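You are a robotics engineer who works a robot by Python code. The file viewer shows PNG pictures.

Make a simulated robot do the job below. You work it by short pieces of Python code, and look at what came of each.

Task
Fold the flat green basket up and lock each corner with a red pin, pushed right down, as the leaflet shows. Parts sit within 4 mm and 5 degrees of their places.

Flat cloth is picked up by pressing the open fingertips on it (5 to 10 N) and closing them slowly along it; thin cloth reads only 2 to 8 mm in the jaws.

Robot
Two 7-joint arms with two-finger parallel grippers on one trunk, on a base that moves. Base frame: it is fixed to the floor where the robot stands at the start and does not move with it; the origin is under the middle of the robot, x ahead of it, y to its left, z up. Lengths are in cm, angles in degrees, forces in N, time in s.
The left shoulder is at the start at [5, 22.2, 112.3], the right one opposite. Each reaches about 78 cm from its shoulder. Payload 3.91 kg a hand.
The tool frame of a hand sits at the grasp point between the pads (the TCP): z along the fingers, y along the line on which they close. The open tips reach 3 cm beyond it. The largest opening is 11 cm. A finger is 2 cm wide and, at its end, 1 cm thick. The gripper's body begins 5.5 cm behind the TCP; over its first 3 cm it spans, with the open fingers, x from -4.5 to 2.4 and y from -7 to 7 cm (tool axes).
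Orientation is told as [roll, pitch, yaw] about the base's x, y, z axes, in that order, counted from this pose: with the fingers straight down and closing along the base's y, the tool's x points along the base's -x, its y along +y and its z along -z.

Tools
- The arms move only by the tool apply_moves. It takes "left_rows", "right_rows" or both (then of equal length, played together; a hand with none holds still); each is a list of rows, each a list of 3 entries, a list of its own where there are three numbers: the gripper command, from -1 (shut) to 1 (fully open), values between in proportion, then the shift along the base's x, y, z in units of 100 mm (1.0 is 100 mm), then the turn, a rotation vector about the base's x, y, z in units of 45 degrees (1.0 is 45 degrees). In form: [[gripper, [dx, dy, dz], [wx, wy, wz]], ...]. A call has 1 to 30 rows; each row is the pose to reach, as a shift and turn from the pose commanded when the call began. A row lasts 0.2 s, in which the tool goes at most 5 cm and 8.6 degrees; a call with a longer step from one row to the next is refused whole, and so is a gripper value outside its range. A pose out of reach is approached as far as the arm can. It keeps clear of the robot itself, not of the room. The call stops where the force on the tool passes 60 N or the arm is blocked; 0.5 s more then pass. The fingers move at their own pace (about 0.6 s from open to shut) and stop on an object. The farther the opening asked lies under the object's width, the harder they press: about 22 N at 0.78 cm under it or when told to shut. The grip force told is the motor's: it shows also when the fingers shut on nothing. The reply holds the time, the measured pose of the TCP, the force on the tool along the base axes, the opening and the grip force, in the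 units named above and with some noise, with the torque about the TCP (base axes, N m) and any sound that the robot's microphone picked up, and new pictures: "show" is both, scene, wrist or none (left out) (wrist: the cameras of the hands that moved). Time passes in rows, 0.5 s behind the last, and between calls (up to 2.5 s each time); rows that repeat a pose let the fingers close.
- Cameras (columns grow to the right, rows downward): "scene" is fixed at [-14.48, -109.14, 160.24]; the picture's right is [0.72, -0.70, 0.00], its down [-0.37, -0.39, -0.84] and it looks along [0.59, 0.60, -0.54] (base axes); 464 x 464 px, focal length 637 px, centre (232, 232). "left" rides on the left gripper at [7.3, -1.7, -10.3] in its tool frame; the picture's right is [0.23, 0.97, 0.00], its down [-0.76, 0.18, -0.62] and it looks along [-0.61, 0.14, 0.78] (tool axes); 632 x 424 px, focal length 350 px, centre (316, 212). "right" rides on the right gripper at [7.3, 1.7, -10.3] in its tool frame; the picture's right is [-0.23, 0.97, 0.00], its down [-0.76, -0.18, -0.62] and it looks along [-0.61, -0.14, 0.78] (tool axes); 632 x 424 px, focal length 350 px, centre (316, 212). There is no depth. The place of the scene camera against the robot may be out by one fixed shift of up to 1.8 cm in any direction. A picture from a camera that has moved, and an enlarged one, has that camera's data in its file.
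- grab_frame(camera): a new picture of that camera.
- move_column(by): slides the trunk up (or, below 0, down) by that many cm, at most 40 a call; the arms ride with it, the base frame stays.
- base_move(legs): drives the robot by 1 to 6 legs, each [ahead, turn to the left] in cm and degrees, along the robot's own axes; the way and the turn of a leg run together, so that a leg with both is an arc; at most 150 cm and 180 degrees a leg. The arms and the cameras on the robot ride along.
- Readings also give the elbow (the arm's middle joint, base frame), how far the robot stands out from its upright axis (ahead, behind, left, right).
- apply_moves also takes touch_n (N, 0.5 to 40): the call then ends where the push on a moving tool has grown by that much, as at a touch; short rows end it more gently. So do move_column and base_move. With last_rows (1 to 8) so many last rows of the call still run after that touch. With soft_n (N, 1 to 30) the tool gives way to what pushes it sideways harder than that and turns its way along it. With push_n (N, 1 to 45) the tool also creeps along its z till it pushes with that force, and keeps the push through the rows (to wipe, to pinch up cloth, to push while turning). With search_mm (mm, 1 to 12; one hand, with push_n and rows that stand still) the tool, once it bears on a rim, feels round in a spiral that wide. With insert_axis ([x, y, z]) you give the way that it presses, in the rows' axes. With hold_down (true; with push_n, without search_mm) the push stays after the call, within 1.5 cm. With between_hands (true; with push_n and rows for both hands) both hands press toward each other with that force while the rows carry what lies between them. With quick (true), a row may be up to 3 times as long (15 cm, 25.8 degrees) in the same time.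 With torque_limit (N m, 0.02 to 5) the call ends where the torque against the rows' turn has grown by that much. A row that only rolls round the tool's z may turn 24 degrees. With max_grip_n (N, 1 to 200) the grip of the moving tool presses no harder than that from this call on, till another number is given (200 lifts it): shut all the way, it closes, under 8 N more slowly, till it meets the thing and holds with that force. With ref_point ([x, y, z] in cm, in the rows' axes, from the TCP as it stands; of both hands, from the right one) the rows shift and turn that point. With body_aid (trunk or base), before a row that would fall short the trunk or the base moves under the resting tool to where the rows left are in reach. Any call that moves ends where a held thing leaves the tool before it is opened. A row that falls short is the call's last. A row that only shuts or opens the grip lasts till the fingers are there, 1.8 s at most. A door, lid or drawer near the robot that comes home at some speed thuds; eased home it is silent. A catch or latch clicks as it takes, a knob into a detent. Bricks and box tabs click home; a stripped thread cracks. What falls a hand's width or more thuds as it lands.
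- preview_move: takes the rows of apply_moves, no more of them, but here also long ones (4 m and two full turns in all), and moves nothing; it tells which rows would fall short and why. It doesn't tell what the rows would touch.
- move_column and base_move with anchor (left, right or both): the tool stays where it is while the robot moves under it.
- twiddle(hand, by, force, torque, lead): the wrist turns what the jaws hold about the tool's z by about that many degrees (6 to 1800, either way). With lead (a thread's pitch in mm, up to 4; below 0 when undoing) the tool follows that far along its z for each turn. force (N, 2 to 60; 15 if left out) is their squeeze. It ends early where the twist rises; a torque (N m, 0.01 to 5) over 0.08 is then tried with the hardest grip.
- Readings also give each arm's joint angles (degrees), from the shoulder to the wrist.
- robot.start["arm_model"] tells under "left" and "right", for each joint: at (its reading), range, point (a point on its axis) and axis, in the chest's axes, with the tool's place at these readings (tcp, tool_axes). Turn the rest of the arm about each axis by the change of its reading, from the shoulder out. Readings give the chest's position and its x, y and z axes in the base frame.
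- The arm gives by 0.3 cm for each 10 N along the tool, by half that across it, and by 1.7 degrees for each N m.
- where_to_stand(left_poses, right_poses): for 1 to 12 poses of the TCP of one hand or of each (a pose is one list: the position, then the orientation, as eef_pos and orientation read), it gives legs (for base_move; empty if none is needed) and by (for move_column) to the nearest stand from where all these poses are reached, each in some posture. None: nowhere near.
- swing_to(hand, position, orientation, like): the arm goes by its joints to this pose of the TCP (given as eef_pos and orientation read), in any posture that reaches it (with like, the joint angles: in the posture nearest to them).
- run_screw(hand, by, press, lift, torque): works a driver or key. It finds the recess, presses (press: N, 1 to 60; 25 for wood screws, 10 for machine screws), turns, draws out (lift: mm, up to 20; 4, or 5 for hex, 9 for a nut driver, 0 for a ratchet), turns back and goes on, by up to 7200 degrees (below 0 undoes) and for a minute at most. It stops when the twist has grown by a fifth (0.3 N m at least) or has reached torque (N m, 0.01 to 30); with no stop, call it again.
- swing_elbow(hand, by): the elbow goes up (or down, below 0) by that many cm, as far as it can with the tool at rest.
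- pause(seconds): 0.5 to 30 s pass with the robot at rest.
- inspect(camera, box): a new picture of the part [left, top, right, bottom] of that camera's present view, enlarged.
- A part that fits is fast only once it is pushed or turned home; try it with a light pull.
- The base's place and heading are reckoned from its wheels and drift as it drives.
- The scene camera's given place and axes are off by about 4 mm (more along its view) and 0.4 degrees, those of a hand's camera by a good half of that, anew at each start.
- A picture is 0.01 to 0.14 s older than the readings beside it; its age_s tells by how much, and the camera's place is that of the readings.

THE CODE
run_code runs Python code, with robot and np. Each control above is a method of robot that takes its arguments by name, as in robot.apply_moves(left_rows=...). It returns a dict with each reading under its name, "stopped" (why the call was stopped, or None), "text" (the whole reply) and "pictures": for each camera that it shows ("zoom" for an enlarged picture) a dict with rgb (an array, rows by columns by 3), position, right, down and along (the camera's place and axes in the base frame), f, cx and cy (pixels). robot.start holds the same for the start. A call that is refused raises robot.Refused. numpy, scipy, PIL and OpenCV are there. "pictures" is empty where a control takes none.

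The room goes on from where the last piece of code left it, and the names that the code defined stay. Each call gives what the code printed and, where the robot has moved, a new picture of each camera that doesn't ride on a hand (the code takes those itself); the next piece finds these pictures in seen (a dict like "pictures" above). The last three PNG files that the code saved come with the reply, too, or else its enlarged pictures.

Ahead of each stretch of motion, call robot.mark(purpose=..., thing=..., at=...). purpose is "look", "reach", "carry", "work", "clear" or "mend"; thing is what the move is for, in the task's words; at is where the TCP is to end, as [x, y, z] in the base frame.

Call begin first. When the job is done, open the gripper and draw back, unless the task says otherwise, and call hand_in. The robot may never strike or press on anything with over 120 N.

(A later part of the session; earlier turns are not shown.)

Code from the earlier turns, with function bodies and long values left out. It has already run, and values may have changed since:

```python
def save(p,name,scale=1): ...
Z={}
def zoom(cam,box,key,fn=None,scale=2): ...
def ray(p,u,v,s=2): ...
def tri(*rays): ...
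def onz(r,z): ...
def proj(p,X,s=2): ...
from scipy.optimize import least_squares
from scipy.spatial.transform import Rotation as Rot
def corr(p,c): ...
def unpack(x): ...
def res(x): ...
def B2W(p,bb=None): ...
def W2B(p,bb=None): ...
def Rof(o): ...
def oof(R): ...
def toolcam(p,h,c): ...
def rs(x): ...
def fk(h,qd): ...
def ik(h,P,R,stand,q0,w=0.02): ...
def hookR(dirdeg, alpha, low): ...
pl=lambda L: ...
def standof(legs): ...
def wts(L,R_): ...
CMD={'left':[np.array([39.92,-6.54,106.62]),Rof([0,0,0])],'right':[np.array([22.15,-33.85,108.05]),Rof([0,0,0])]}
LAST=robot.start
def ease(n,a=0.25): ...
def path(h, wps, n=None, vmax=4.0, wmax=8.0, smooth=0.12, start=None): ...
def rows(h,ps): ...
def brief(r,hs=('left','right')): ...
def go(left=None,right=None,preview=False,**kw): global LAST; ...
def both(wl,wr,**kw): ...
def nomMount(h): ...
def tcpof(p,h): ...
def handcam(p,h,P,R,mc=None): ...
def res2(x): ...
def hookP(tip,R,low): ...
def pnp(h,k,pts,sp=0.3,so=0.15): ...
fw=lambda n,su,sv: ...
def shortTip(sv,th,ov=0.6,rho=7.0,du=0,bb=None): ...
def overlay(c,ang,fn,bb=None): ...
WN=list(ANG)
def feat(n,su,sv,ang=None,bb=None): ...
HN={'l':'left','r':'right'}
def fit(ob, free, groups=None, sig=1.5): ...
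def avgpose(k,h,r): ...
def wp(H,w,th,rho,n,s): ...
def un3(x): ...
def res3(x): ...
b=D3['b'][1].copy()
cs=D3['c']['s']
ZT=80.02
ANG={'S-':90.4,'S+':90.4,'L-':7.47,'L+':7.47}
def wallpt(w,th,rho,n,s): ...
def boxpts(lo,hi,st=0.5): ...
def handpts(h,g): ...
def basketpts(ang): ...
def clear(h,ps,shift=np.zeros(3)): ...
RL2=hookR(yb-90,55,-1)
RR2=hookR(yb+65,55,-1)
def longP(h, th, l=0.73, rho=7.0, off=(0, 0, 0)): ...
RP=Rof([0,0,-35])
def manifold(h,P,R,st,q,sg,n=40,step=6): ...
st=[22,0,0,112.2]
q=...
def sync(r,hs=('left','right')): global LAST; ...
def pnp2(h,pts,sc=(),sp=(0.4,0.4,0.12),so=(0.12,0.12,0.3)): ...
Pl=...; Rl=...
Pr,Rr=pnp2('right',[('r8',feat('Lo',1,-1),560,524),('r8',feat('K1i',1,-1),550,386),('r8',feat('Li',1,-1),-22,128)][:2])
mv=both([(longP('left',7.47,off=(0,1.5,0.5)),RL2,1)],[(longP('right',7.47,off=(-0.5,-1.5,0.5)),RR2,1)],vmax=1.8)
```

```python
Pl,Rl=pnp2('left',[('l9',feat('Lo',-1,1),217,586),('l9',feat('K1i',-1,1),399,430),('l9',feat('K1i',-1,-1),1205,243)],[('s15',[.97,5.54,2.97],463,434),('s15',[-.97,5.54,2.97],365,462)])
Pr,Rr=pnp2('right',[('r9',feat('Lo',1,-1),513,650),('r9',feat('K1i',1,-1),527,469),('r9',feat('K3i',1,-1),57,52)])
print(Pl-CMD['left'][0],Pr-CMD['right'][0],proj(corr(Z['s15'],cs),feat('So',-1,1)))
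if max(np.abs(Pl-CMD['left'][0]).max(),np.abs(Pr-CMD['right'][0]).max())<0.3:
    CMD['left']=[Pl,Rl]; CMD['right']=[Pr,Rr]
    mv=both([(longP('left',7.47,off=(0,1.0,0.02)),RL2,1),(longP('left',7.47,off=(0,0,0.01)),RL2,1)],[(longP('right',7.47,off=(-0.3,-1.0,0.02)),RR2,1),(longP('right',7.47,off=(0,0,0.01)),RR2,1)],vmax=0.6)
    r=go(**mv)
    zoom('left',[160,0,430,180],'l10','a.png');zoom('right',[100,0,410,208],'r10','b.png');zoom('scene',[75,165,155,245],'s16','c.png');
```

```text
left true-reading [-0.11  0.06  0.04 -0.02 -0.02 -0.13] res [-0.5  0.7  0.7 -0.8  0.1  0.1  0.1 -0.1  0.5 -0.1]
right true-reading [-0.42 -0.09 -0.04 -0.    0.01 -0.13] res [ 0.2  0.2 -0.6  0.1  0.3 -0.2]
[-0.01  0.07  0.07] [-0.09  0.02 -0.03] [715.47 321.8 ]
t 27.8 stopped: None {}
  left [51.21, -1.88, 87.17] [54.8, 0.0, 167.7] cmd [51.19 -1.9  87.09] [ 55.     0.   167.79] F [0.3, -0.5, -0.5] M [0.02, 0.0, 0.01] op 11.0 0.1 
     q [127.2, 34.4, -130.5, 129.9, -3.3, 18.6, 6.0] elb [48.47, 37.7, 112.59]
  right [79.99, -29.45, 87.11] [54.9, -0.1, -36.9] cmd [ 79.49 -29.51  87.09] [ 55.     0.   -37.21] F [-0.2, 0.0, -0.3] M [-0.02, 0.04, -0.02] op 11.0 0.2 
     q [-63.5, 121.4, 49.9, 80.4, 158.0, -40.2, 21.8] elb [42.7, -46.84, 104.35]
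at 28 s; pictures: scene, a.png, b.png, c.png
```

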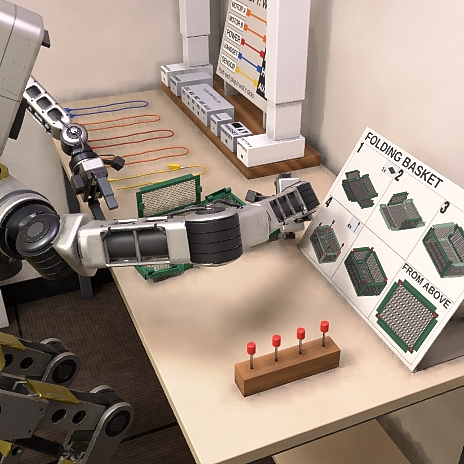

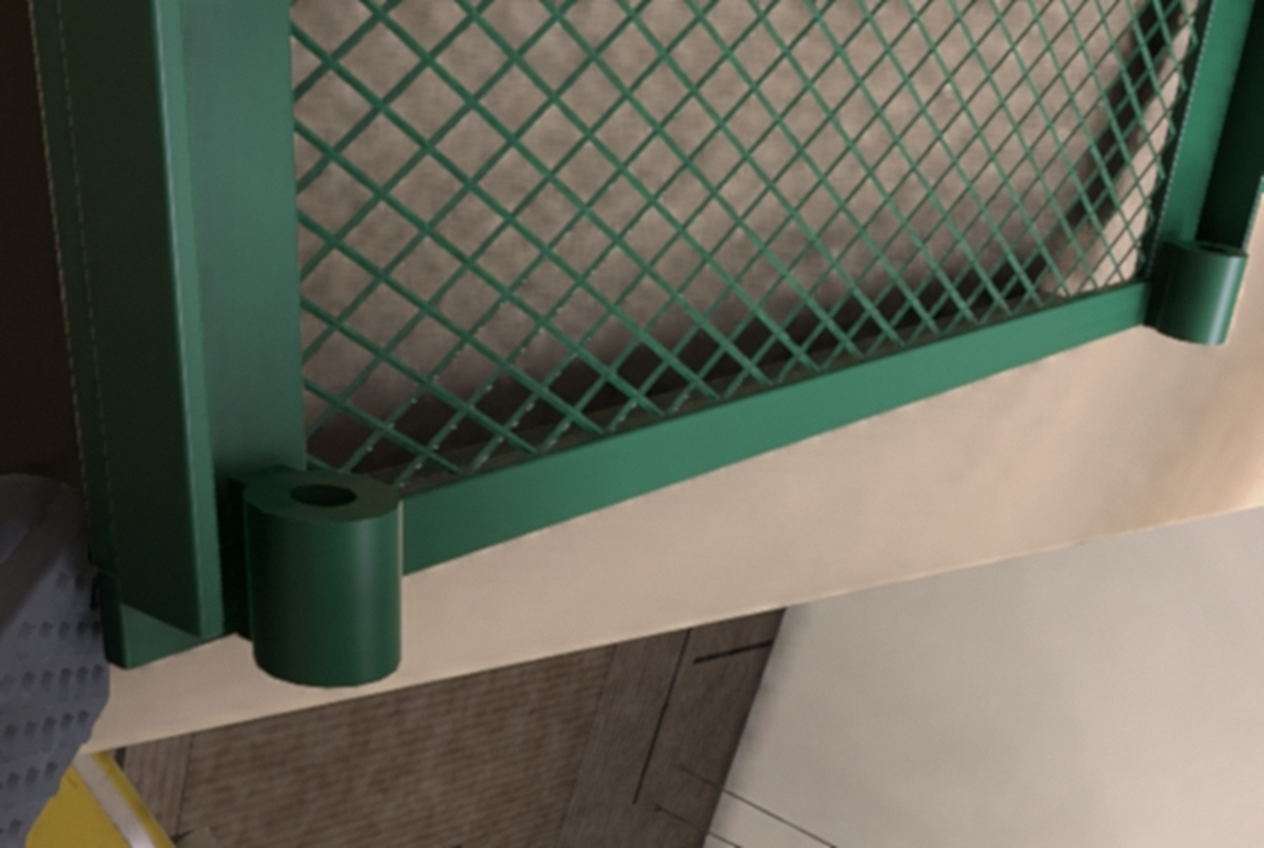

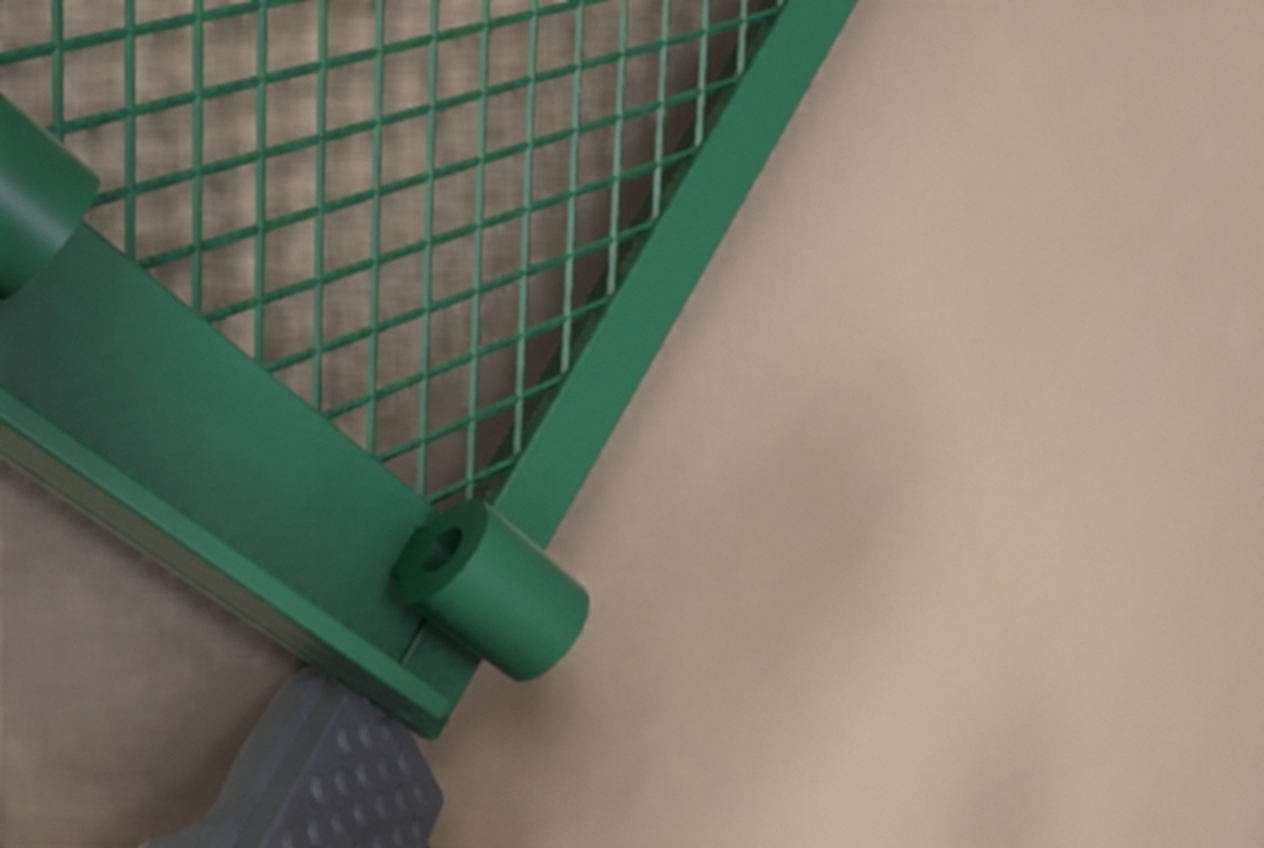

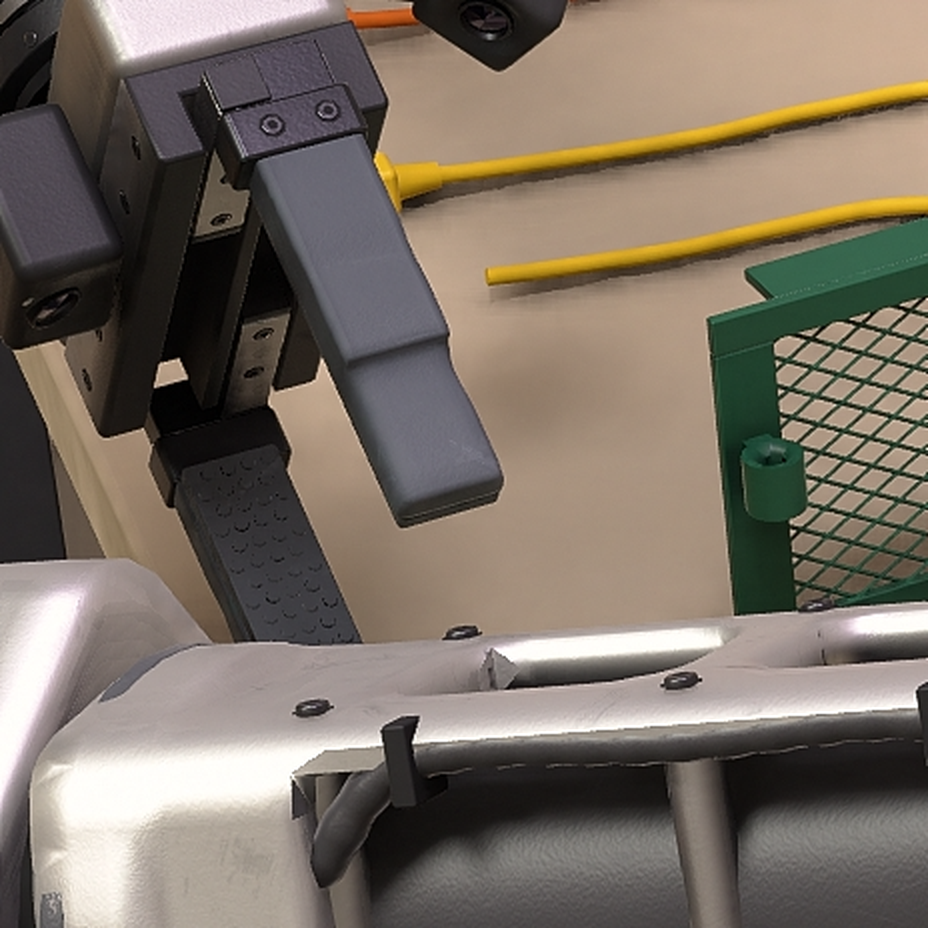

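```python
ths=7.5+67.5*ease(19,0.18); ls=np.interp(ths,[7,45,75],[0.73,0.75,0.95])
mv=dict(left=[(longP('left',t,l),RL2,1) for t,l in zip(ths,ls)],right=[(longP('right',t,l),RR2,1) for t,l in zip(ths,ls)])
clear('left',mv['left']+[(longP('left',91,1),RL2,1)]);clear('right',mv['right']+[(longP('right',91,1),RR2,1)]); r=go(**mv,preview=True)
assert 'every row' in r['text']
robot.mark(purpose='work',thing='long walls of the green basket (fold up)',at=longP('right',90).tolist())
r=go(**mv,show='wrist')
Z['l11']=r['pictures']['left'];Z['r11']=r['pictures']['right']
zoom('left',[60,0,440,255],'l12','a.png');zoom('right',[20,0,400,255],'r12','b.png');zoom('scene',[90,130,290,330],'s17');
overlay(corr(Z['s17'],cs),{'S-':90.4,'S+':90.4,'L-':75,'L+':75},'c.png')
```

```text
left finger [0.0, 0.0, 0.1, 0.1, 0.0, 0.1, 0.1, 0.1, 0.5, 0.9, 1.3, 1.7, 2.0, 2.4, 2.7, 2.8, 2.5, 2.3, 2.2, 0.3] 
  body 6.0 leaf 37.0 table 0.09
right finger [0.1, 0.1, 0.0, 0.0, 0.0, 0.0, 0.1, 0.2, 0.6, 1.1, 1.5, 1.8, 2.2, 2.5, 2.7, 2.7, 2.4, 2.2, 2.1, 0.4] 
  body 3.4 leaf 1.7 table 0.09
every row is in reach
t 31.8 stopped: None {}
  left [56.15, -3.25, 92.93] [54.8, 0.0, 167.6] cmd [56.   -3.13 92.95] [ 55.     0.   167.79] F [-0.3, 0.3, 0.1] M [-0.02, 0.05, 0.0] op 11.0 0.1 
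     q [131.7, 31.3, -126.5, 117.1, -0.4, 31.5, 11.2] elb [48.08, 36.15, 114.59]
  right [75.22, -28.31, 92.91] [55.0, -0.3, -37.1] cmd [ 74.75 -28.31  92.95] [ 55.     0.   -37.21] F [0.3, -0.5, -0.3] M [-0.04, 0.0, 0.0] op 11.0 0.1 
     q [-46.1, 115.1, 43.1, 94.0, 148.5, -41.0, 35.9] elb [38.56, -48.96, 106.79]
at 32 s; pictures: scene, a.png, b.png, c.png
```

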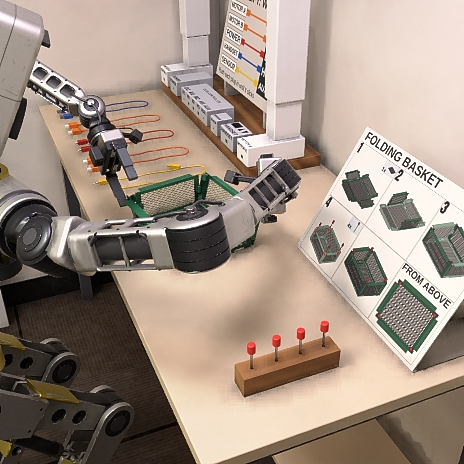

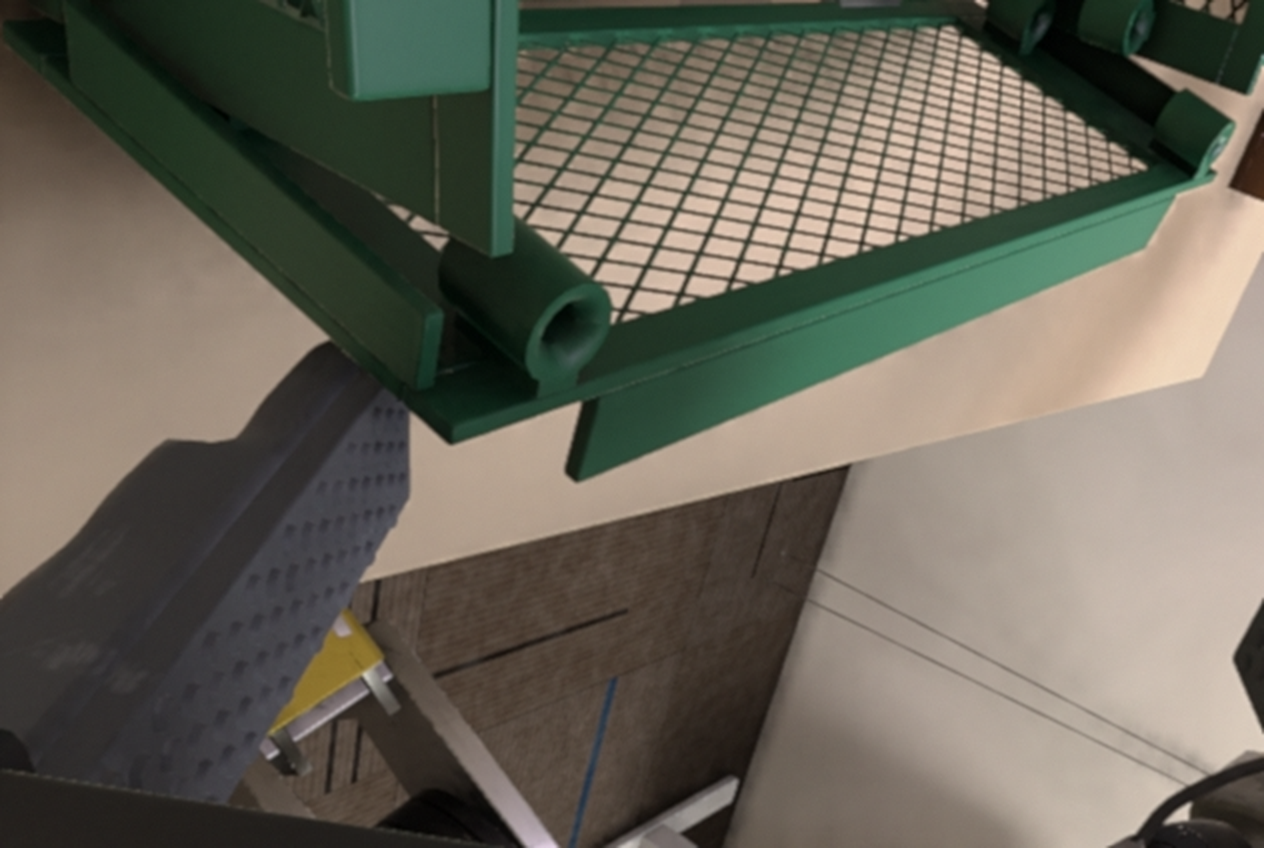

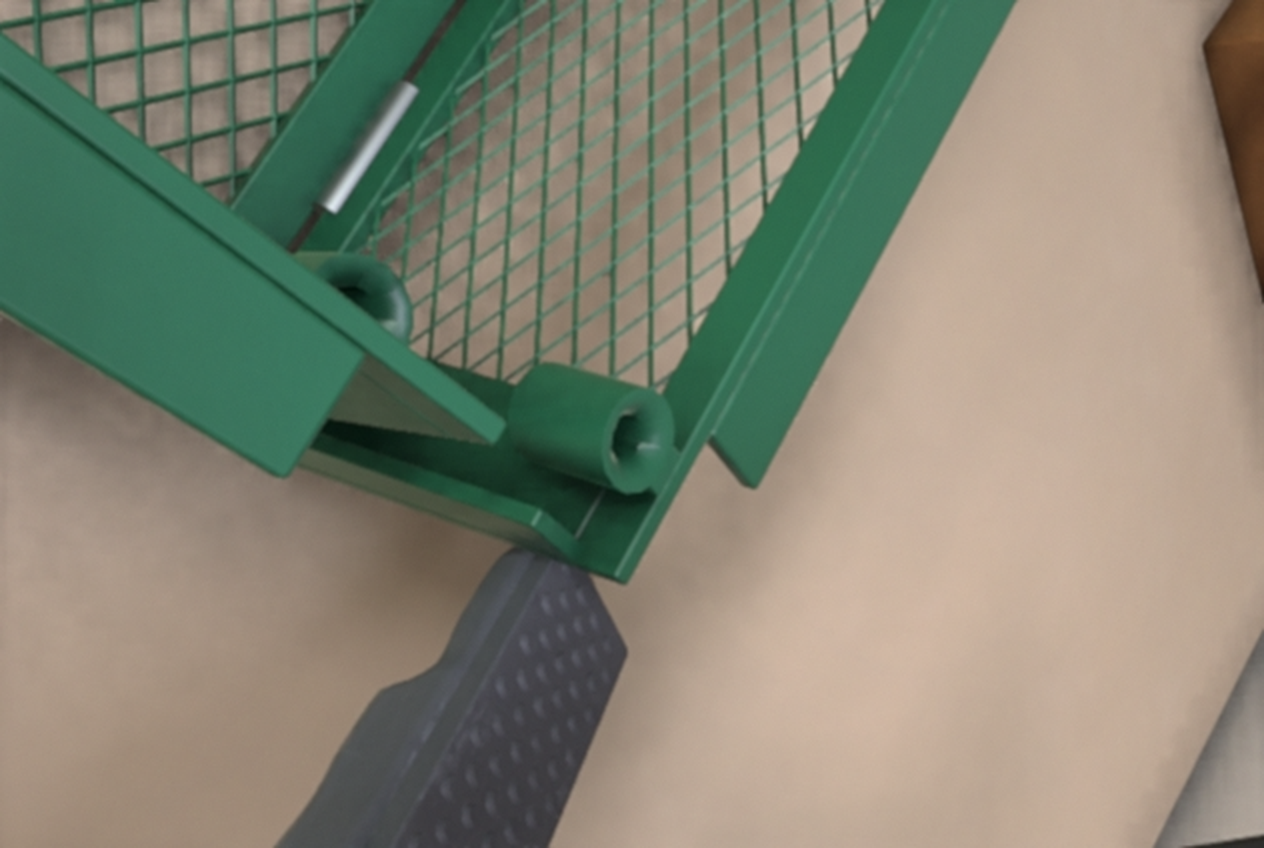

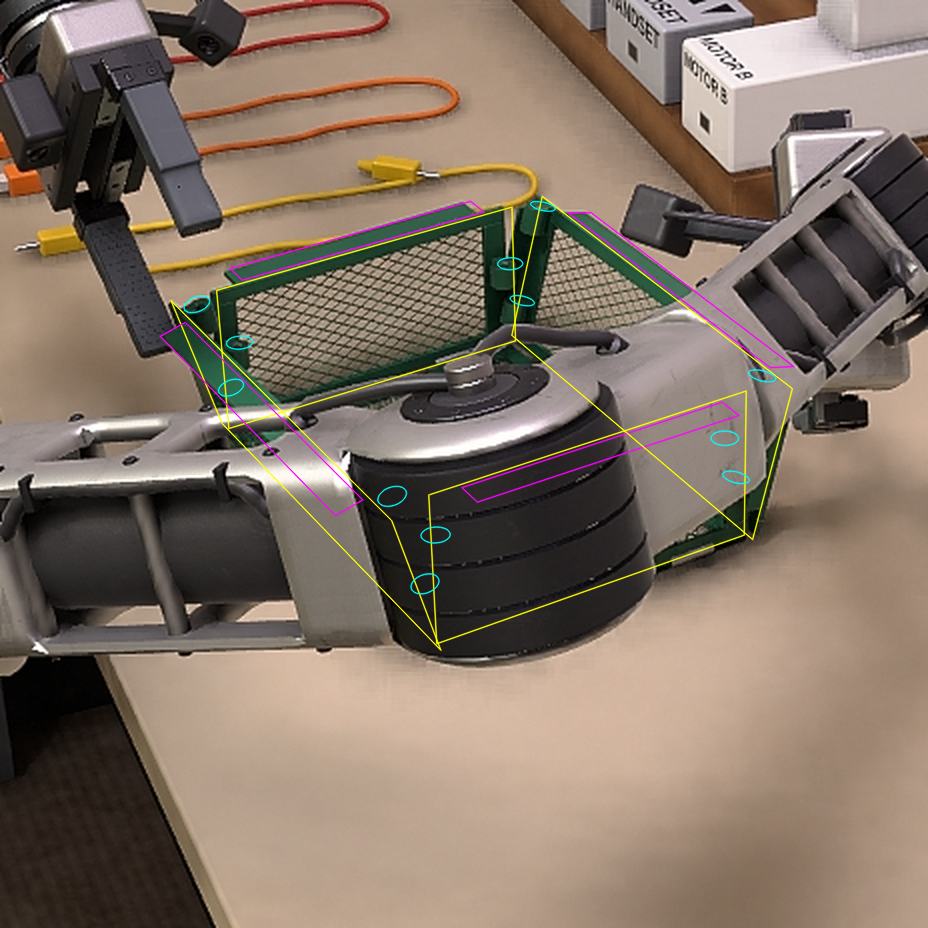

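```python
ths=75+14*ease(7,0.3)
mv=dict(left=[(longP('left',t,0.97),RL2,1) for t in ths],right=[(longP('right',t,0.97),RR2,1) for t in ths])
r=go(**mv); print([l for l in r['text'].split('\n') if 'sound' in l or 'click' in l])
zoom('left',[60,0,440,255],'l13','a.png');zoom('right',[20,0,400,255],'r13','b.png');zoom('scene',[120,150,230,260],'s18','c.png');
```

```text
t 33.4 stopped: None {}
  left [57.66, -3.59, 93.15] [54.8, 0.0, 167.6] cmd [57.64 -3.5  93.22] [ 55.     0.   167.79] F [-1.3, 0.9, 0.3] M [0.03, 0.03, 0.03] op 11.0 0.0 
     q [130.5, 30.0, -125.9, 113.1, -0.4, 33.8, 11.2] elb [48.32, 35.65, 114.7]
  right [73.44, -27.68, 93.3] [55.0, -0.3, -37.1] cmd [ 73.12 -27.94  93.22] [ 55.     0.   -37.21] F [0.4, -0.2, 0.0] M [-0.04, -0.04, 0.03] op 10.99 0.1 
     q [-41.9, 112.4, 40.8, 98.7, 145.1, -40.5, 39.4] elb [36.89, -49.2, 106.63]
[]
at 33 s; pictures: scene, a.png, b.png, c.png
```

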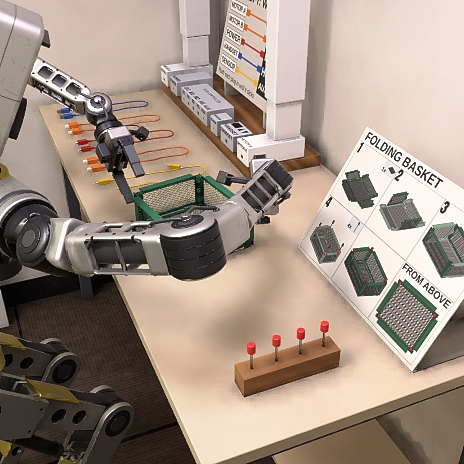

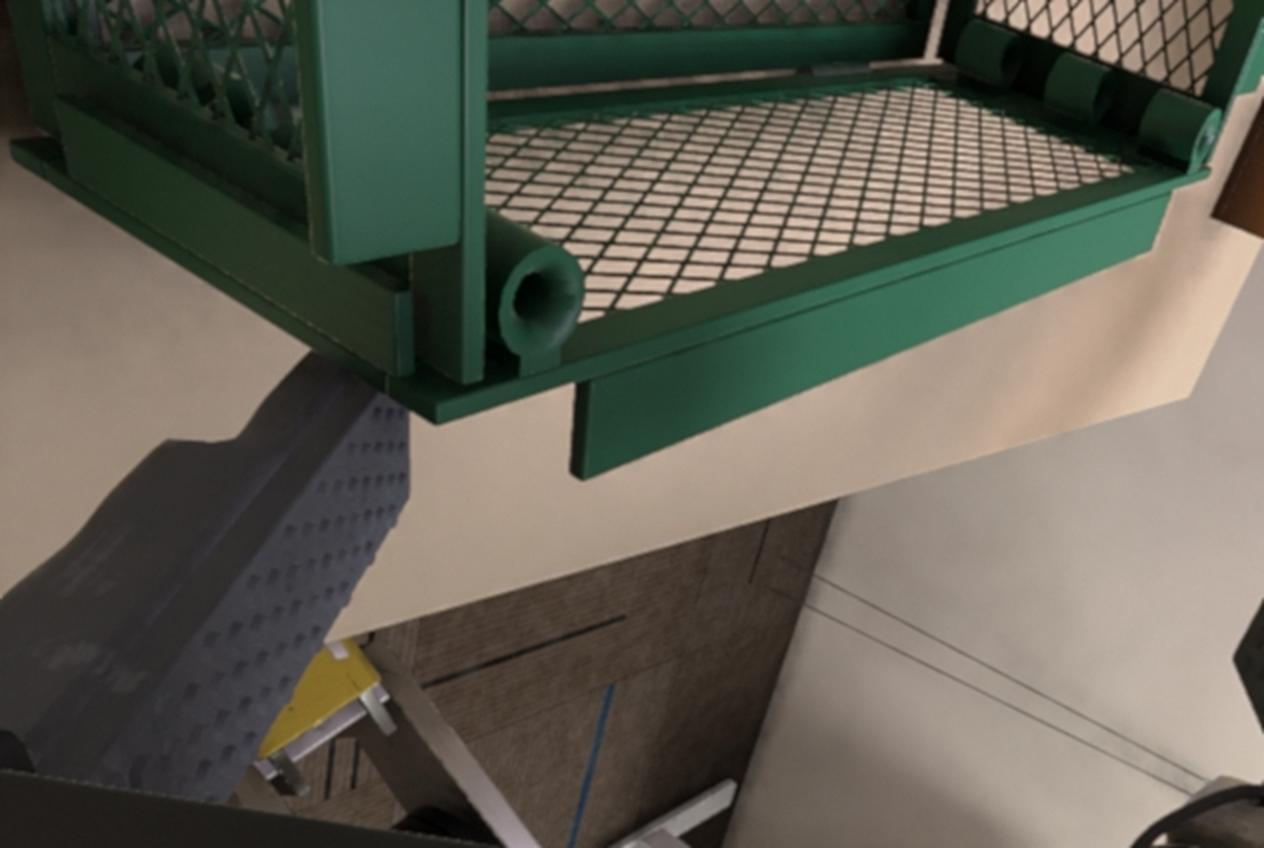

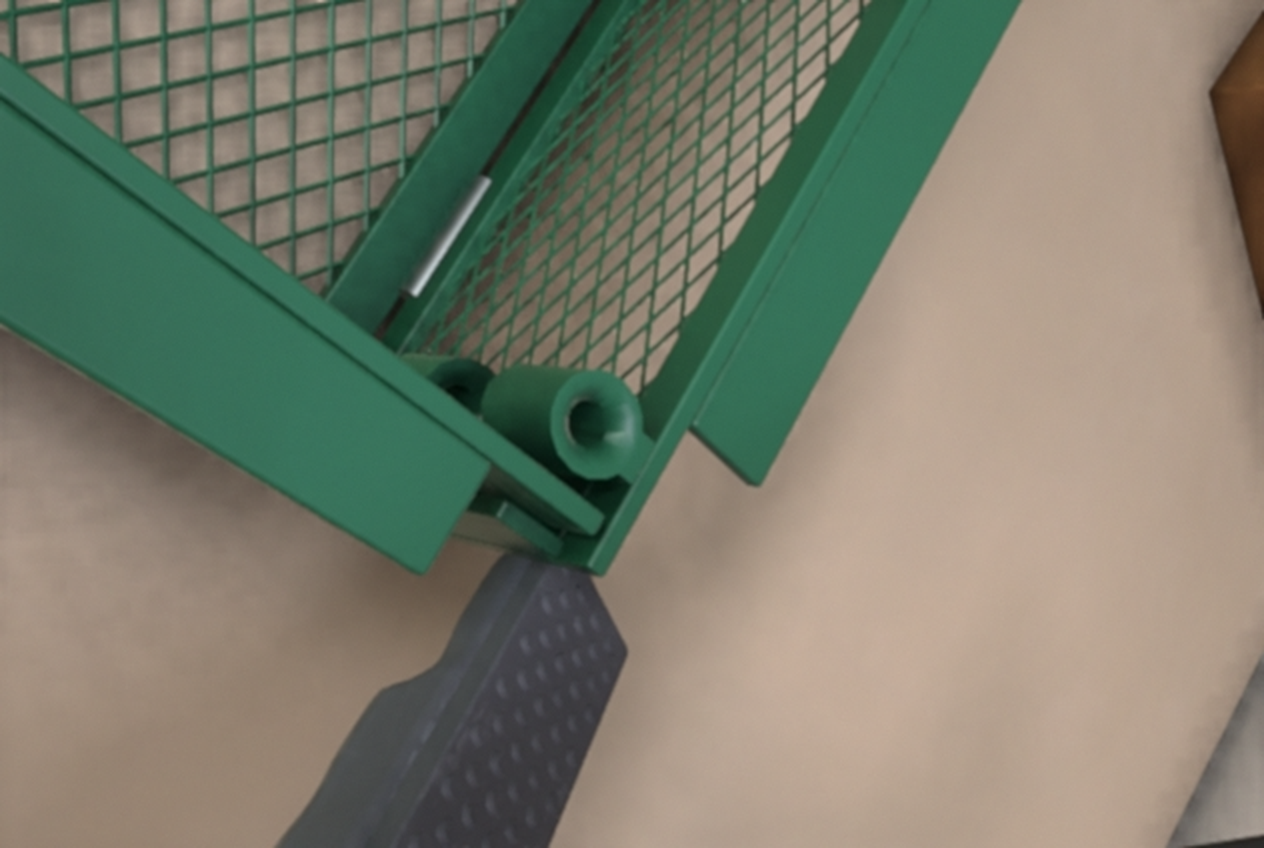

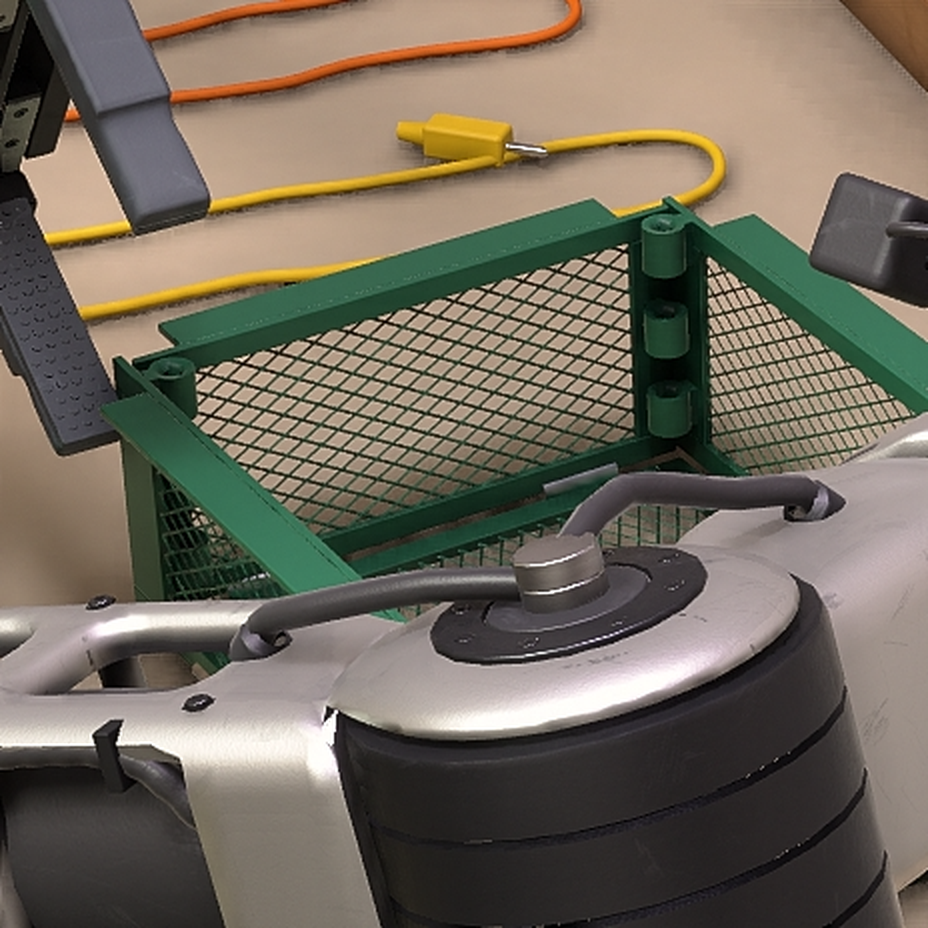

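```python
OFF={'left':np.array([-0.1,0.05,0]),'right':np.array([-0.42,-0.1,-0.03])}
def est(h,k):
    P,R=tcpof(Z[k],h); return (P+LAST[h+'_eef_pos'])/2+OFF[h],Rot.from_euler('z',-0.12,degrees=True).as_matrix()@Rot.from_matrix([R,Rof(LAST[h+'_orientation'])]).mean().as_matrix()
def fit(ob,free,sig=1.5,sp=0.12):
    hs=sorted(set(k[0] for k in ob if k[0]!='s')); base={a:est(HN[a],[k for k in ob if k[0]==a][0]) for a in hs}
    def un(x):
        ang=dict(ANG); ang.update(zip(free,x[3:3+len(free)])); e=x[3+len(free):].reshape(-1,6)
        return x[:3],ang,{a:(base[a][0]+e[i,:3],Rot.from_rotvec(np.radians(e[i,3:])).as_matrix()@base[a][1]) for i,a in enumerate(hs)},e
    def f(x):
        bb,ang,hp,e=un(x); out=[]
        for k,L in ob.items():
            c=corr(Z[k],cs) if k[0]=='s' else handcam(Z[k],HN[k[0]],*hp[k[0]])
            for n,su,sv,u,v in L:
                X=feat(n,su,sv,ang,bb); pxcm=2*c['f']/((X-c['position'])@c['along'])
                out+=list((proj(c,X)-[u,v])/np.hypot(sig,0.03*pxcm))
        return np.r_[out,(e/[sp,sp,.08,.1,.1,.15]).ravel()]
    s=least_squares(f,np.r_[b,[ANG[w] for w in free],np.zeros(6*len(hs))]); bb,ang,hp,e=un(s.x)
    sd=np.sqrt(np.diag(np.linalg.inv(s.jac.T@s.jac)))
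    print('b',bb,{k:round(float(v),2) for k,v in ang.items()},'sd',sd[:3+len(free)],'\ne',e,'\nres',np.round(s.fun[:len(s.fun)-6*len(hs)],1).tolist())
    return bb,ang,hp
ANG.update({'L-':90,'L+':90})
ob={'l13':[('K1o',-1,1,542,301),('K1o',-1,-1,1206,138),('Ll',-1,1,585,480),('Ll',-1,-1,1153,249),('So',-1,1,484,379),('Sl',-1,1,333,265)],
'r13':[('K1o',1,-1,597,425),('Ll',1,-1,761,486),('So',1,-1,607,517),('Sl',1,-1,425,575),('Lo',1,-1,590,566),('Lh',1,-1,446,236)],
's18':[('K1o',1,1,662,226),('K2o',1,1,665,312),('K3o',1,1,669,391),('K1o',-1,1,171,369),('Sl',1,1,592,198),('Sl',-1,1,159,324),('Ll',1,1,752,214),('Ll',-1,1,101,407)]}
b,ANG,hp=fit(ob,WN)
print(hp['l'][0]-CMD['left'][0],hp['r'][0]-CMD['right'][0])
for su in(-1,1):
    for sv in(-1,1): print([W2B(feat(n,su,sv)) for n in('K1o','K1i','K2o','K2i','K3o','K3i')])
```

```text
b [ 65.14 -15.39 -11.15] {'S-': 90.52, 'S+': 90.35, 'L-': 90.04, 'L+': 90.16} sd [0.04 0.03 0.13 0.23 0.26 0.22 0.2 ] 
e [[ 0.   -0.11  0.08 -0.04 -0.01 -0.07]
 [ 0.02 -0.03 -0.06 -0.05 -0.04 -0.04]] 
res [1.7, 0.4, 1.2, -0.4, -0.1, 0.1, -1.1, 0.9, -1.3, -0.6, 0.1, -0.1, -0.2, -0.5, -0.3, -0.5, -1.3, -0.3, -0.1, -0.5, 1.4, 0.6, 0.2, 1.4, -1.1, -1.4, 1.1, 0.7, -1.7, -1.0, 0.9, -1.2, 0.5, 1.3, -0.4, 1.3, 0.0, 0.1, 0.2, -0.1]
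[-0.13 -0.2   0.04] [ 0.02  0.   -0.05]
[array([ -7.64, -10.18,  88.6 ]), array([ -7.67, -10.16,  87.18]), array([ -7.73, -10.11,  85.71]), array([ -7.71, -10.18,  84.53]), array([ -7.64, -10.17,  83.24]), array([ -7.67, -10.16,  82.01])]
[array([-7.64, 10.18, 88.6 ]), array([-7.67, 10.16, 87.18]), array([-7.73, 10.13, 85.71]), array([-7.71, 10.19, 84.54]), array([-7.64, 10.17, 83.24]), array([-7.67, 10.16, 82.01])]
[array([  7.62, -10.18,  88.6 ]), array([  7.66, -10.16,  87.18]), array([  7.73, -10.11,  85.71]), array([  7.71, -10.18,  84.53]), array([  7.63, -10.17,  83.24]), array([  7.67, -10.16,  82.  ])]
[array([ 7.62, 10.18, 88.6 ]), array([ 7.66, 10.16, 87.18]), array([ 7.73, 10.13, 85.71]), array([ 7.71, 10.19, 84.54]), array([ 7.63, 10.17, 83.24]), array([ 7.67, 10.16, 82.  ])]
at 33 s; pictures: none, as the robot has not moved
```

```python
yb=b[2]; Rb=Rot.from_euler('z',yb,degrees=True).as_matrix()
s5=corr(Z['s5'],cs)
B1=onz(ray(s5,126,793),ZT); X,_=tri(ray(s5,127,660),(B1,np.array([0,0,1.]))); ZB=X[2]; print('block top',ZB)
PIN=[]
for (u,v),(u2,v2),(u3,v3) in zip([(184,567),(374,509),(559,452),(738,396)],[(181,383),(376,325),(565,270),(749,215)],[(182,444),(375,386),(563,329),(746,274)]):
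    H=onz(ray(s5,u,v),ZB); X,e=tri(ray(s5,u2,v2),(H,np.array([0,0,1.]))); X2,e2=tri(ray(s5,u3,v3),(H,np.array([0,0,1.]))); print(H,X,e,X2); PIN.append(X)
print('px/cm',2*s5['f']/((PIN[1]-s5['position'])@s5['along']))
HOLE={k:B2W([k[0]*7.66,k[1]*10.17,88.6]) for k in[(1,1),(-1,1),(1,-1),(-1,-1)]}; print(HOLE)
up=lambda p,z:np.array([p[0],p[1],z])
c1=CMD['right'][0]+Rb@[0.5,-4,3]
seq=[(c1,RR2,1)]
for i,k in zip((3,2,1,0),HOLE): seq+=[(up(PIN[i],96),RP,0),(up(PIN[i],90.3),RP,0),(up(PIN[i],99),RP,0),(up(HOLE[k],99),RP,0),(up(HOLE[k],91.8),RP,0),(up(HOLE[k],96),RP,0)]
RLp=hookR(-60,55,-1); PLp=np.array([54,21,97.])
go(right=seq,left=[(PLp,RLp,1)]*len(seq),preview=True)
st=[22.1,-0.2,0,98.2]
q=np.array([120,100,-100,100,100,-100,30.])
QS=[]
for P,R,g in seq[1:]:
    q,e,pts=ik('right',P,R,st,q); QS.append(q); print(np.round(P),np.round(q),round(e,2),np.round(pts[3]))
```

```text
block top 83.94040767251614
[ 41.35 -57.07  83.94] [ 41.3  -57.01  89.15] [0.07, 0.07] [ 41.31 -57.03  87.45]
[ 45.53 -58.71  83.94] [ 45.48 -58.65  89.17] [0.08, 0.08] [ 45.49 -58.67  87.47]
[ 49.72 -60.35  83.94] [ 49.67 -60.28  89.14] [0.08, 0.08] [ 49.68 -60.3   87.48]
[ 53.91 -61.96  83.94] [ 53.87 -61.89  89.14] [0.08, 0.08] [ 53.88 -61.92  87.47]
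px/cm 47.69116527725649
{(1, 1): array([74.62, -6.9 , 88.6 ]), (-1, 1): array([59.59, -3.93, 88.6 ]), (1, -1): array([ 70.69, -26.85,  88.6 ]), (-1, -1): array([ 55.66, -23.89,  88.6 ])}
Traceback (most recent call last):
  File "code37", line 14, in <module>
    go(right=seq,left=[(PLp,RLp,1)]*len(seq),preview=True)
    ~~^^^^^^^^^^^^^^^^^^^^^^^^^^^^^^^^^^^^^^^^^^^^^^^^^^^^
  File "code13", line 30, in go
    r=robot.preview_move(**a); print(r['text']); return r
Refused: row 20 goes too far
at 33 s; pictures: scene
```

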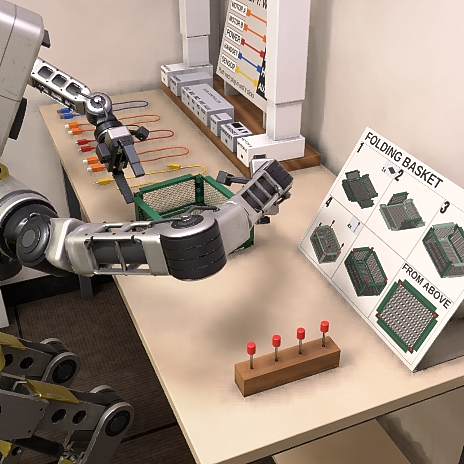

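```python
go(right=seq[:14],left=[(PLp,RLp,1)]*14,preview=True)
st=[22.1,-0.2,0,98.2]
q=np.array([120,100,-100,100,100,-100,30.])
QS=[]
for P,R,g in seq[1:]:
    q,e,pts=ik('right',P,R,st,q); QS.append(q); print(np.round(P),np.round(q),round(e,2),np.round(pts[3]))
qa,e,_=ik('right',c1,RR2,st,np.array(LAST['right_joint angles'])); print(qa)
for t in np.linspace(0,1,11):
    P,R,pts=fk('right',qa+(QS[0]-qa)*t); P=P+[st[0],st[1],st[3]]; print(np.round(P,1),np.round(oof(R)),np.round(pts[3]+[st[0],st[1],st[3]]))
```

```text
right hand would fall short: row 5, 6, 7, 8, 11, 12, 13, 14 (row 5: joint 1, 2 at its end (1 is at the shoulder); short by 12.3 cm and 0.0 degrees; another posture of the arm reaches the last pose; with body_aid the robot looks for a place from which the rows are in reach)
[ 54. -62.  96.] [  4. 118. -10.  69. 118. -94.  12.] 0.16 [ 28. -49. 112.]
[ 54. -62.  90.] [  7. 114. -17.  75. 115. -87.  14.] 0.01 [ 28. -50. 110.]
[ 54. -62.  99.] [  0. 121.  -8.  65. 122. -97.   9.] 0.02 [ 29. -48. 113.]
[75. -7. 99.] [-63. 144.  85.  90. 111. -90.  90.] 30.41 [ 50. -38. 110.]
[75. -7. 92.] [-63. 144.  76.  94. 111. -80.  90.] 28.12 [ 50. -38. 109.]
[75. -7. 96.] [-63. 144.  81.  92. 111. -86.  90.] 29.05 [ 50. -38. 109.]
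[ 50. -60.  96.] [ -63.   82.   93.   86.   84. -112.   21.] 16.45 [ 25. -52.  97.]
[ 50. -60.  90.] [ -63.   80.   88.   87.   84. -112.   21.] 4.65 [ 24. -52.  97.]
[ 50. -60.  99.] [ -63.   83.   96.   85.   83. -112.   21.] 22.54 [ 26. -52.  98.]
[60. -4. 99.] [-58. 144.  90. 109. 120. -92. 111.] 19.55 [ 49. -38. 111.]
[60. -4. 92.] [-63. 144.  84. 115. 114. -84. 113.] 17.33 [ 50. -38. 109.]
[60. -4. 96.] [-62. 144.  90. 112. 116. -90. 112.] 18.31 [ 49. -38. 110.]
[ 45. -59.  96.] [ -63.   73.   95.   97.   85. -112.   23.] 20.95 [ 21. -51.  95.]
[ 45. -59.  90.] [ -63.   71.   89.   98.   84. -112.   23.] 9.31 [ 20. -51.  95.]
[ 45. -59.  99.] [ -63.   74.   98.   96.   85. -112.   23.] 26.96 [ 21. -52.  96.]
[ 71. -27.  99.] [ -63.  137.   86.   78.  107. -108.   71.] 0.03 [ 48. -41. 109.]
[ 71. -27.  92.] [-63. 133.  74.  86. 108. -95.  72.] 0.01 [ 47. -43. 108.]
[ 71. -27.  96.] [ -59.  135.   75.   82.  110. -100.   71.] 0.0 [ 47. -42. 109.]
[ 41. -57.  96.] [ -63.   64.   97.  106.   87. -112.   24.] 25.15 [ 17. -50.  93.]
[ 41. -57.  90.] [ -63.   62.   92.  107.   85. -112.   23.] 13.67 [ 16. -50.  93.]
[ 41. -57.  99.] [ -63.   65.  100.  106.   88. -112.   24.] 31.09 [ 17. -50.  94.]
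[ 56. -24.  99.] [ -58.  121.   93.  115.  119. -110.   97.] 0.04 [ 42. -47. 107.]
[ 56. -24.  92.] [ -63.  117.   86.  124.  112. -100.   97.] 0.01 [ 41. -48. 105.]
[ 56. -24.  96.] [ -59.  119.   89.  119.  117. -105.   97.] 0.0 [ 41. -47. 107.]
[-38.12 109.38  41.61  92.59 145.62 -50.35  37.69]
[ 72.8 -32.   96.2] [ 55.  -0. -37.] [ 35. -50. 106.]
[ 72.3 -34.5  95.3] [ 49.  -3. -36.] [ 35. -50. 107.]
[ 71.5 -37.3  94.5] [ 43.  -5. -35.] [ 34. -50. 107.]
[ 70.5 -40.3  94. ] [ 37.  -7. -33.] [ 34. -50. 108.]
[ 69.2 -43.5  93.6] [ 31.  -7. -32.] [ 33. -50. 109.]
[ 67.5 -46.8  93.6] [ 25.  -8. -32.] [ 33. -49. 109.]
[ 65.5 -50.   93.7] [ 20.  -7. -31.] [ 32. -49. 110.]
[ 63.1 -53.3  94. ] [ 14.  -6. -31.] [ 31. -49. 111.]
[ 60.4 -56.4  94.5] [  9.  -5. -32.] [ 30. -49. 111.]
[ 57.3 -59.3  95.2] [  4.  -3. -33.] [ 29. -49. 112.]
[ 53.8 -61.9  96. ] [  0.  -0. -35.] [ 28. -49. 112.]
at 33 s; pictures: scene
```

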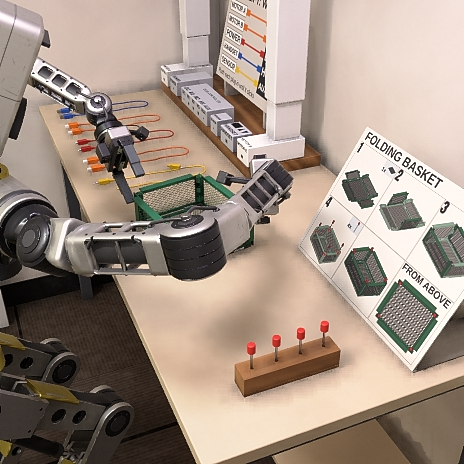

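```python
c1=CMD['right'][0]+Rb@[0.3,-2.2,0.8]
qa,e,_=ik('right',c1,RR2,[22.1,-0.2,0,98.2],np.array(LAST['right_joint angles']))
for dz in (10,13):
    st=[22.1,-0.2,0,98.2+dz]; print('dz',dz)
    for i in (3,):
        qb,e,pts=ik('right',up(PIN[i],98),RP,st,np.array([110,94,-104,79,100,-92,20.]),w=0.1); print(np.round(qa),np.round(qb),e,pts[3])
        ps=[]
        for t in np.linspace(0,1,11):
            P,R,pts=fk('right',qa+(qb-qa)*t); P=P+[st[0],st[1],st[3]]; ps.append((P,R,1)); print(np.round(P,1),np.round(oof(R)),np.round(pts[3]+[st[0],st[1],st[3]]))
        clear('right',ps)
    q=qb; P0=up(PIN[3],98)
    for P,R,g in seq[2:]:
        for t in (0.25,.5,.75,1): q,e,pts=ik('right',P0+(P-P0)*t,R,st,q,w=0.05)
        P0=P; print(np.round(P),np.round(q),round(e,2),np.round(pts[3]))
```

```text
dz 10
[-41. 110.  41.  96. 145. -45.  38.] [ 115.   92.  -97.   76.   85. -108.   19.] 0.204719124454054 [ 28.04 -52.24 108.38]
[ 73.  -30.2 104. ] [ 55.  -0. -37.] [ 36. -50. 116.]
[ 71.5 -36.  104.6] [ 49.  -6. -38.] [ 33. -50. 117.]
[ 69.4 -41.6 104.8] [ 42. -10. -40.] [ 30. -51. 117.]
[ 66.8 -46.7 104.4] [ 37. -13. -40.] [ 28. -51. 116.]
[ 64.1 -50.9 103.4] [ 32. -13. -41.] [ 27. -52. 115.]
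[ 61.6 -54.1 101.9] [ 27. -12. -41.] [ 26. -52. 113.]
[ 59.4 -56.6 100.3] [ 22. -11. -40.] [ 25. -52. 111.]
[ 57.6 -58.3  98.8] [ 17.  -8. -39.] [ 25. -52. 110.]
[ 56.2 -59.6  97.7] [ 12.  -6. -37.] [ 26. -52. 109.]
[ 55.1 -60.7  97.4] [  6.  -3. -36.] [ 27. -52. 108.]
[ 53.9 -61.9  97.9] [  0.  -0. -35.] [ 28. -52. 108.]
right finger [8.7, 12.4, 17.5, 20.5, 22.0, 23.5, 24.8, 25.9, 26.9, 28.0, 29.5] 
  body 14.6 leaf 13.5 table 13.39
[ 54. -62.  90.] [ 109.   95. -105.   79.   88.  -94.   19.] 0.01 [ 27. -52. 108.]
[ 54. -62.  99.] [ 117.   91.  -96.   76.   84. -110.   18.] 0.01 [ 28. -52. 109.]
[75. -7. 99.] [105.  15. -95.  68. 104. -94.  87.] 0.15 [ 55. -28. 115.]
[75. -7. 92.] [ 98.  16. -99.  71. 100. -87.  89.] 0.01 [ 56. -29. 112.]
[75. -7. 96.] [102.  16. -97.  69. 102. -91.  88.] 0.0 [ 56. -29. 114.]
[ 50. -60.  96.] [ 109.  102.  -92.   89.   86. -107.   22.] 0.1 [ 23. -52. 107.]
[ 50. -60.  90.] [ 106.  104. -100.   90.   86.  -96.   22.] 0.01 [ 22. -52. 106.]
[ 50. -60.  99.] [ 109.  100.  -86.   87.   86. -112.   21.] 0.06 [ 24. -52. 107.]
[60. -4. 99.] [106.  23. -89. 106. 106. -93. 118.] 0.09 [ 54. -32. 116.]
[60. -4. 92.] [ 99.  23. -95. 108.  98. -86. 120.] 0.01 [ 55. -32. 112.]
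[60. -4. 96.] [103.  23. -91. 107. 103. -90. 119.] 0.0 [ 55. -32. 115.]
[ 45. -59.  96.] [ 104.  110.  -86.   99.   88. -108.   23.] 0.12 [ 19. -51. 106.]
[ 45. -59.  90.] [102. 112. -95. 100.  87. -97.  23.] 0.01 [ 18. -51. 106.]
[ 45. -59.  99.] [ 101.  108.  -78.   97.   89. -112.   23.] 0.06 [ 20. -51. 107.]
[ 71. -27.  99.] [  98.   49.  -83.   88.   95. -103.   75.] 0.06 [ 48. -43. 111.]
[ 71. -27.  92.] [ 91.  50. -86.  91.  90. -94.  76.] 0.01 [ 48. -44. 109.]
[ 71. -27.  96.] [  95.   50.  -84.   90.   93. -100.   76.] 0.0 [ 48. -44. 110.]
[ 41. -57.  96.] [  97.  119.  -80.  107.   91. -106.   23.] 0.06 [ 15. -49. 107.]
[ 41. -57.  90.] [ 96. 121. -91. 109.  88. -95.  23.] 0.01 [ 14. -49. 107.]
[ 41. -57.  99.] [  97.  117.  -75.  105.   93. -112.   24.] 0.02 [ 15. -50. 107.]
[ 56. -24.  99.] [  97.   64.  -77.  126.  105. -104.   99.] 0.07 [ 42. -48. 111.]
[ 56. -24.  92.] [ 89.  66. -83. 129.  93. -95.  99.] 0.01 [ 41. -49. 108.]
[ 56. -24.  96.] [  94.   65.  -79.  128.  100. -100.   99.] 0.01 [ 42. -48. 110.]
dz 13
[-41. 110.  41.  96. 145. -45.  38.] [ 112.   94.  -99.   78.   86. -102.   19.] 0.14634661979975186 [ 27.34 -52.25 110.94]
[ 73.  -30.2 107. ] [ 55.  -0. -37.] [ 36. -50. 119.]
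[ 71.6 -35.9 107.3] [ 48.  -6. -39.] [ 33. -50. 120.]
[ 69.5 -41.5 107.3] [ 42. -10. -40.] [ 31. -51. 120.]
[ 67.  -46.6 106.7] [ 37. -12. -41.] [ 28. -51. 119.]
[ 64.3 -50.8 105.5] [ 31. -13. -41.] [ 27. -51. 118.]
[ 61.7 -54.2 103.9] [ 26. -12. -41.] [ 26. -52. 116.]
[ 59.4 -56.6 102. ] [ 22. -11. -41.] [ 25. -52. 115.]
[ 57.6 -58.4 100.2] [ 17.  -8. -39.] [ 25. -52. 113.]
[ 56.1 -59.7  98.8] [ 11.  -6. -38.] [ 26. -52. 112.]
[ 54.9 -60.8  98. ] [  6.  -3. -36.] [ 26. -52. 111.]
[ 53.9 -61.9  98. ] [  0.  -0. -35.] [ 27. -52. 111.]
right finger [11.6, 14.4, 18.9, 22.3, 23.5, 24.7, 25.7, 26.5, 27.3, 28.2, 29.5] 
  body 17.3 leaf 14.8 table 14.26
[ 54. -62.  90.] [ 106.   95. -108.   79.   89.  -88.   19.] 0.01 [ 27. -52. 110.]
[ 54. -62.  99.] [ 113.   93.  -98.   78.   85. -104.   19.] 0.01 [ 28. -52. 111.]
[75. -7. 99.] [102.  16. -97.  70. 102. -91.  88.] 0.14 [ 56. -29. 117.]
[75. -7. 92.] [  96.   16. -100.   71.   98.  -84.   89.] 0.01 [ 56. -29. 114.]
[75. -7. 96.] [ 99.  16. -98.  71. 100. -88.  88.] 0.0 [ 56. -29. 116.]
[ 50. -60.  96.] [ 106.  103.  -95.   90.   86. -101.   22.] 0.1 [ 23. -52. 110.]
[ 50. -60.  90.] [ 103.  104. -103.   90.   87.  -90.   22.] 0.01 [ 22. -52. 110.]
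[ 50. -60.  99.] [ 108.  102.  -91.   89.   86. -107.   22.] 0.01 [ 23. -52. 110.]
[60. -4. 99.] [104.  23. -92. 107. 103. -90. 119.] 0.09 [ 54. -32. 118.]
[60. -4. 92.] [ 97.  23. -98. 109.  94. -83. 120.] 0.01 [ 55. -32. 114.]
[60. -4. 96.] [101.  23. -94. 108.  99. -87. 119.] 0.0 [ 55. -32. 116.]
[ 45. -59.  96.] [ 102.  111.  -90.  100.   87. -102.   23.] 0.11 [ 18. -51. 109.]
[ 45. -59.  90.] [ 100.  113. -100.  100.   86.  -91.   23.] 0.01 [ 18. -51. 109.]
[ 45. -59.  99.] [ 103.  110.  -85.   99.   88. -107.   23.] 0.01 [ 19. -51. 109.]
[ 71. -27.  99.] [ 98.  50. -89.  90.  95. -97.  75.] 0.06 [ 48. -44. 114.]
[ 71. -27.  92.] [ 91.  51. -93.  91.  91. -88.  76.] 0.01 [ 48. -44. 112.]
[ 71. -27.  96.] [ 95.  50. -91.  91.  94. -93.  76.] 0.0 [ 48. -44. 113.]
[ 41. -57.  96.] [  97.  120.  -86.  108.   90. -101.   23.] 0.06 [ 14. -49. 110.]
[ 41. -57.  90.] [ 97. 121. -97. 109.  86. -90.  23.] 0.01 [ 14. -49. 109.]
[ 41. -57.  99.] [  98.  119.  -81.  107.   91. -106.   23.] 0.02 [ 15. -49. 110.]
[ 56. -24.  99.] [ 97.  65. -83. 128. 101. -99.  99.] 0.07 [ 41. -49. 113.]
[ 56. -24.  92.] [ 88.  66. -89. 130.  89. -90.  99.] 0.01 [ 41. -49. 111.]
[ 56. -24.  96.] [ 93.  66. -85. 129.  96. -95.  99.] 0.01 [ 41. -49. 112.]
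at 33 s; pictures: none, as the robot has not moved
```

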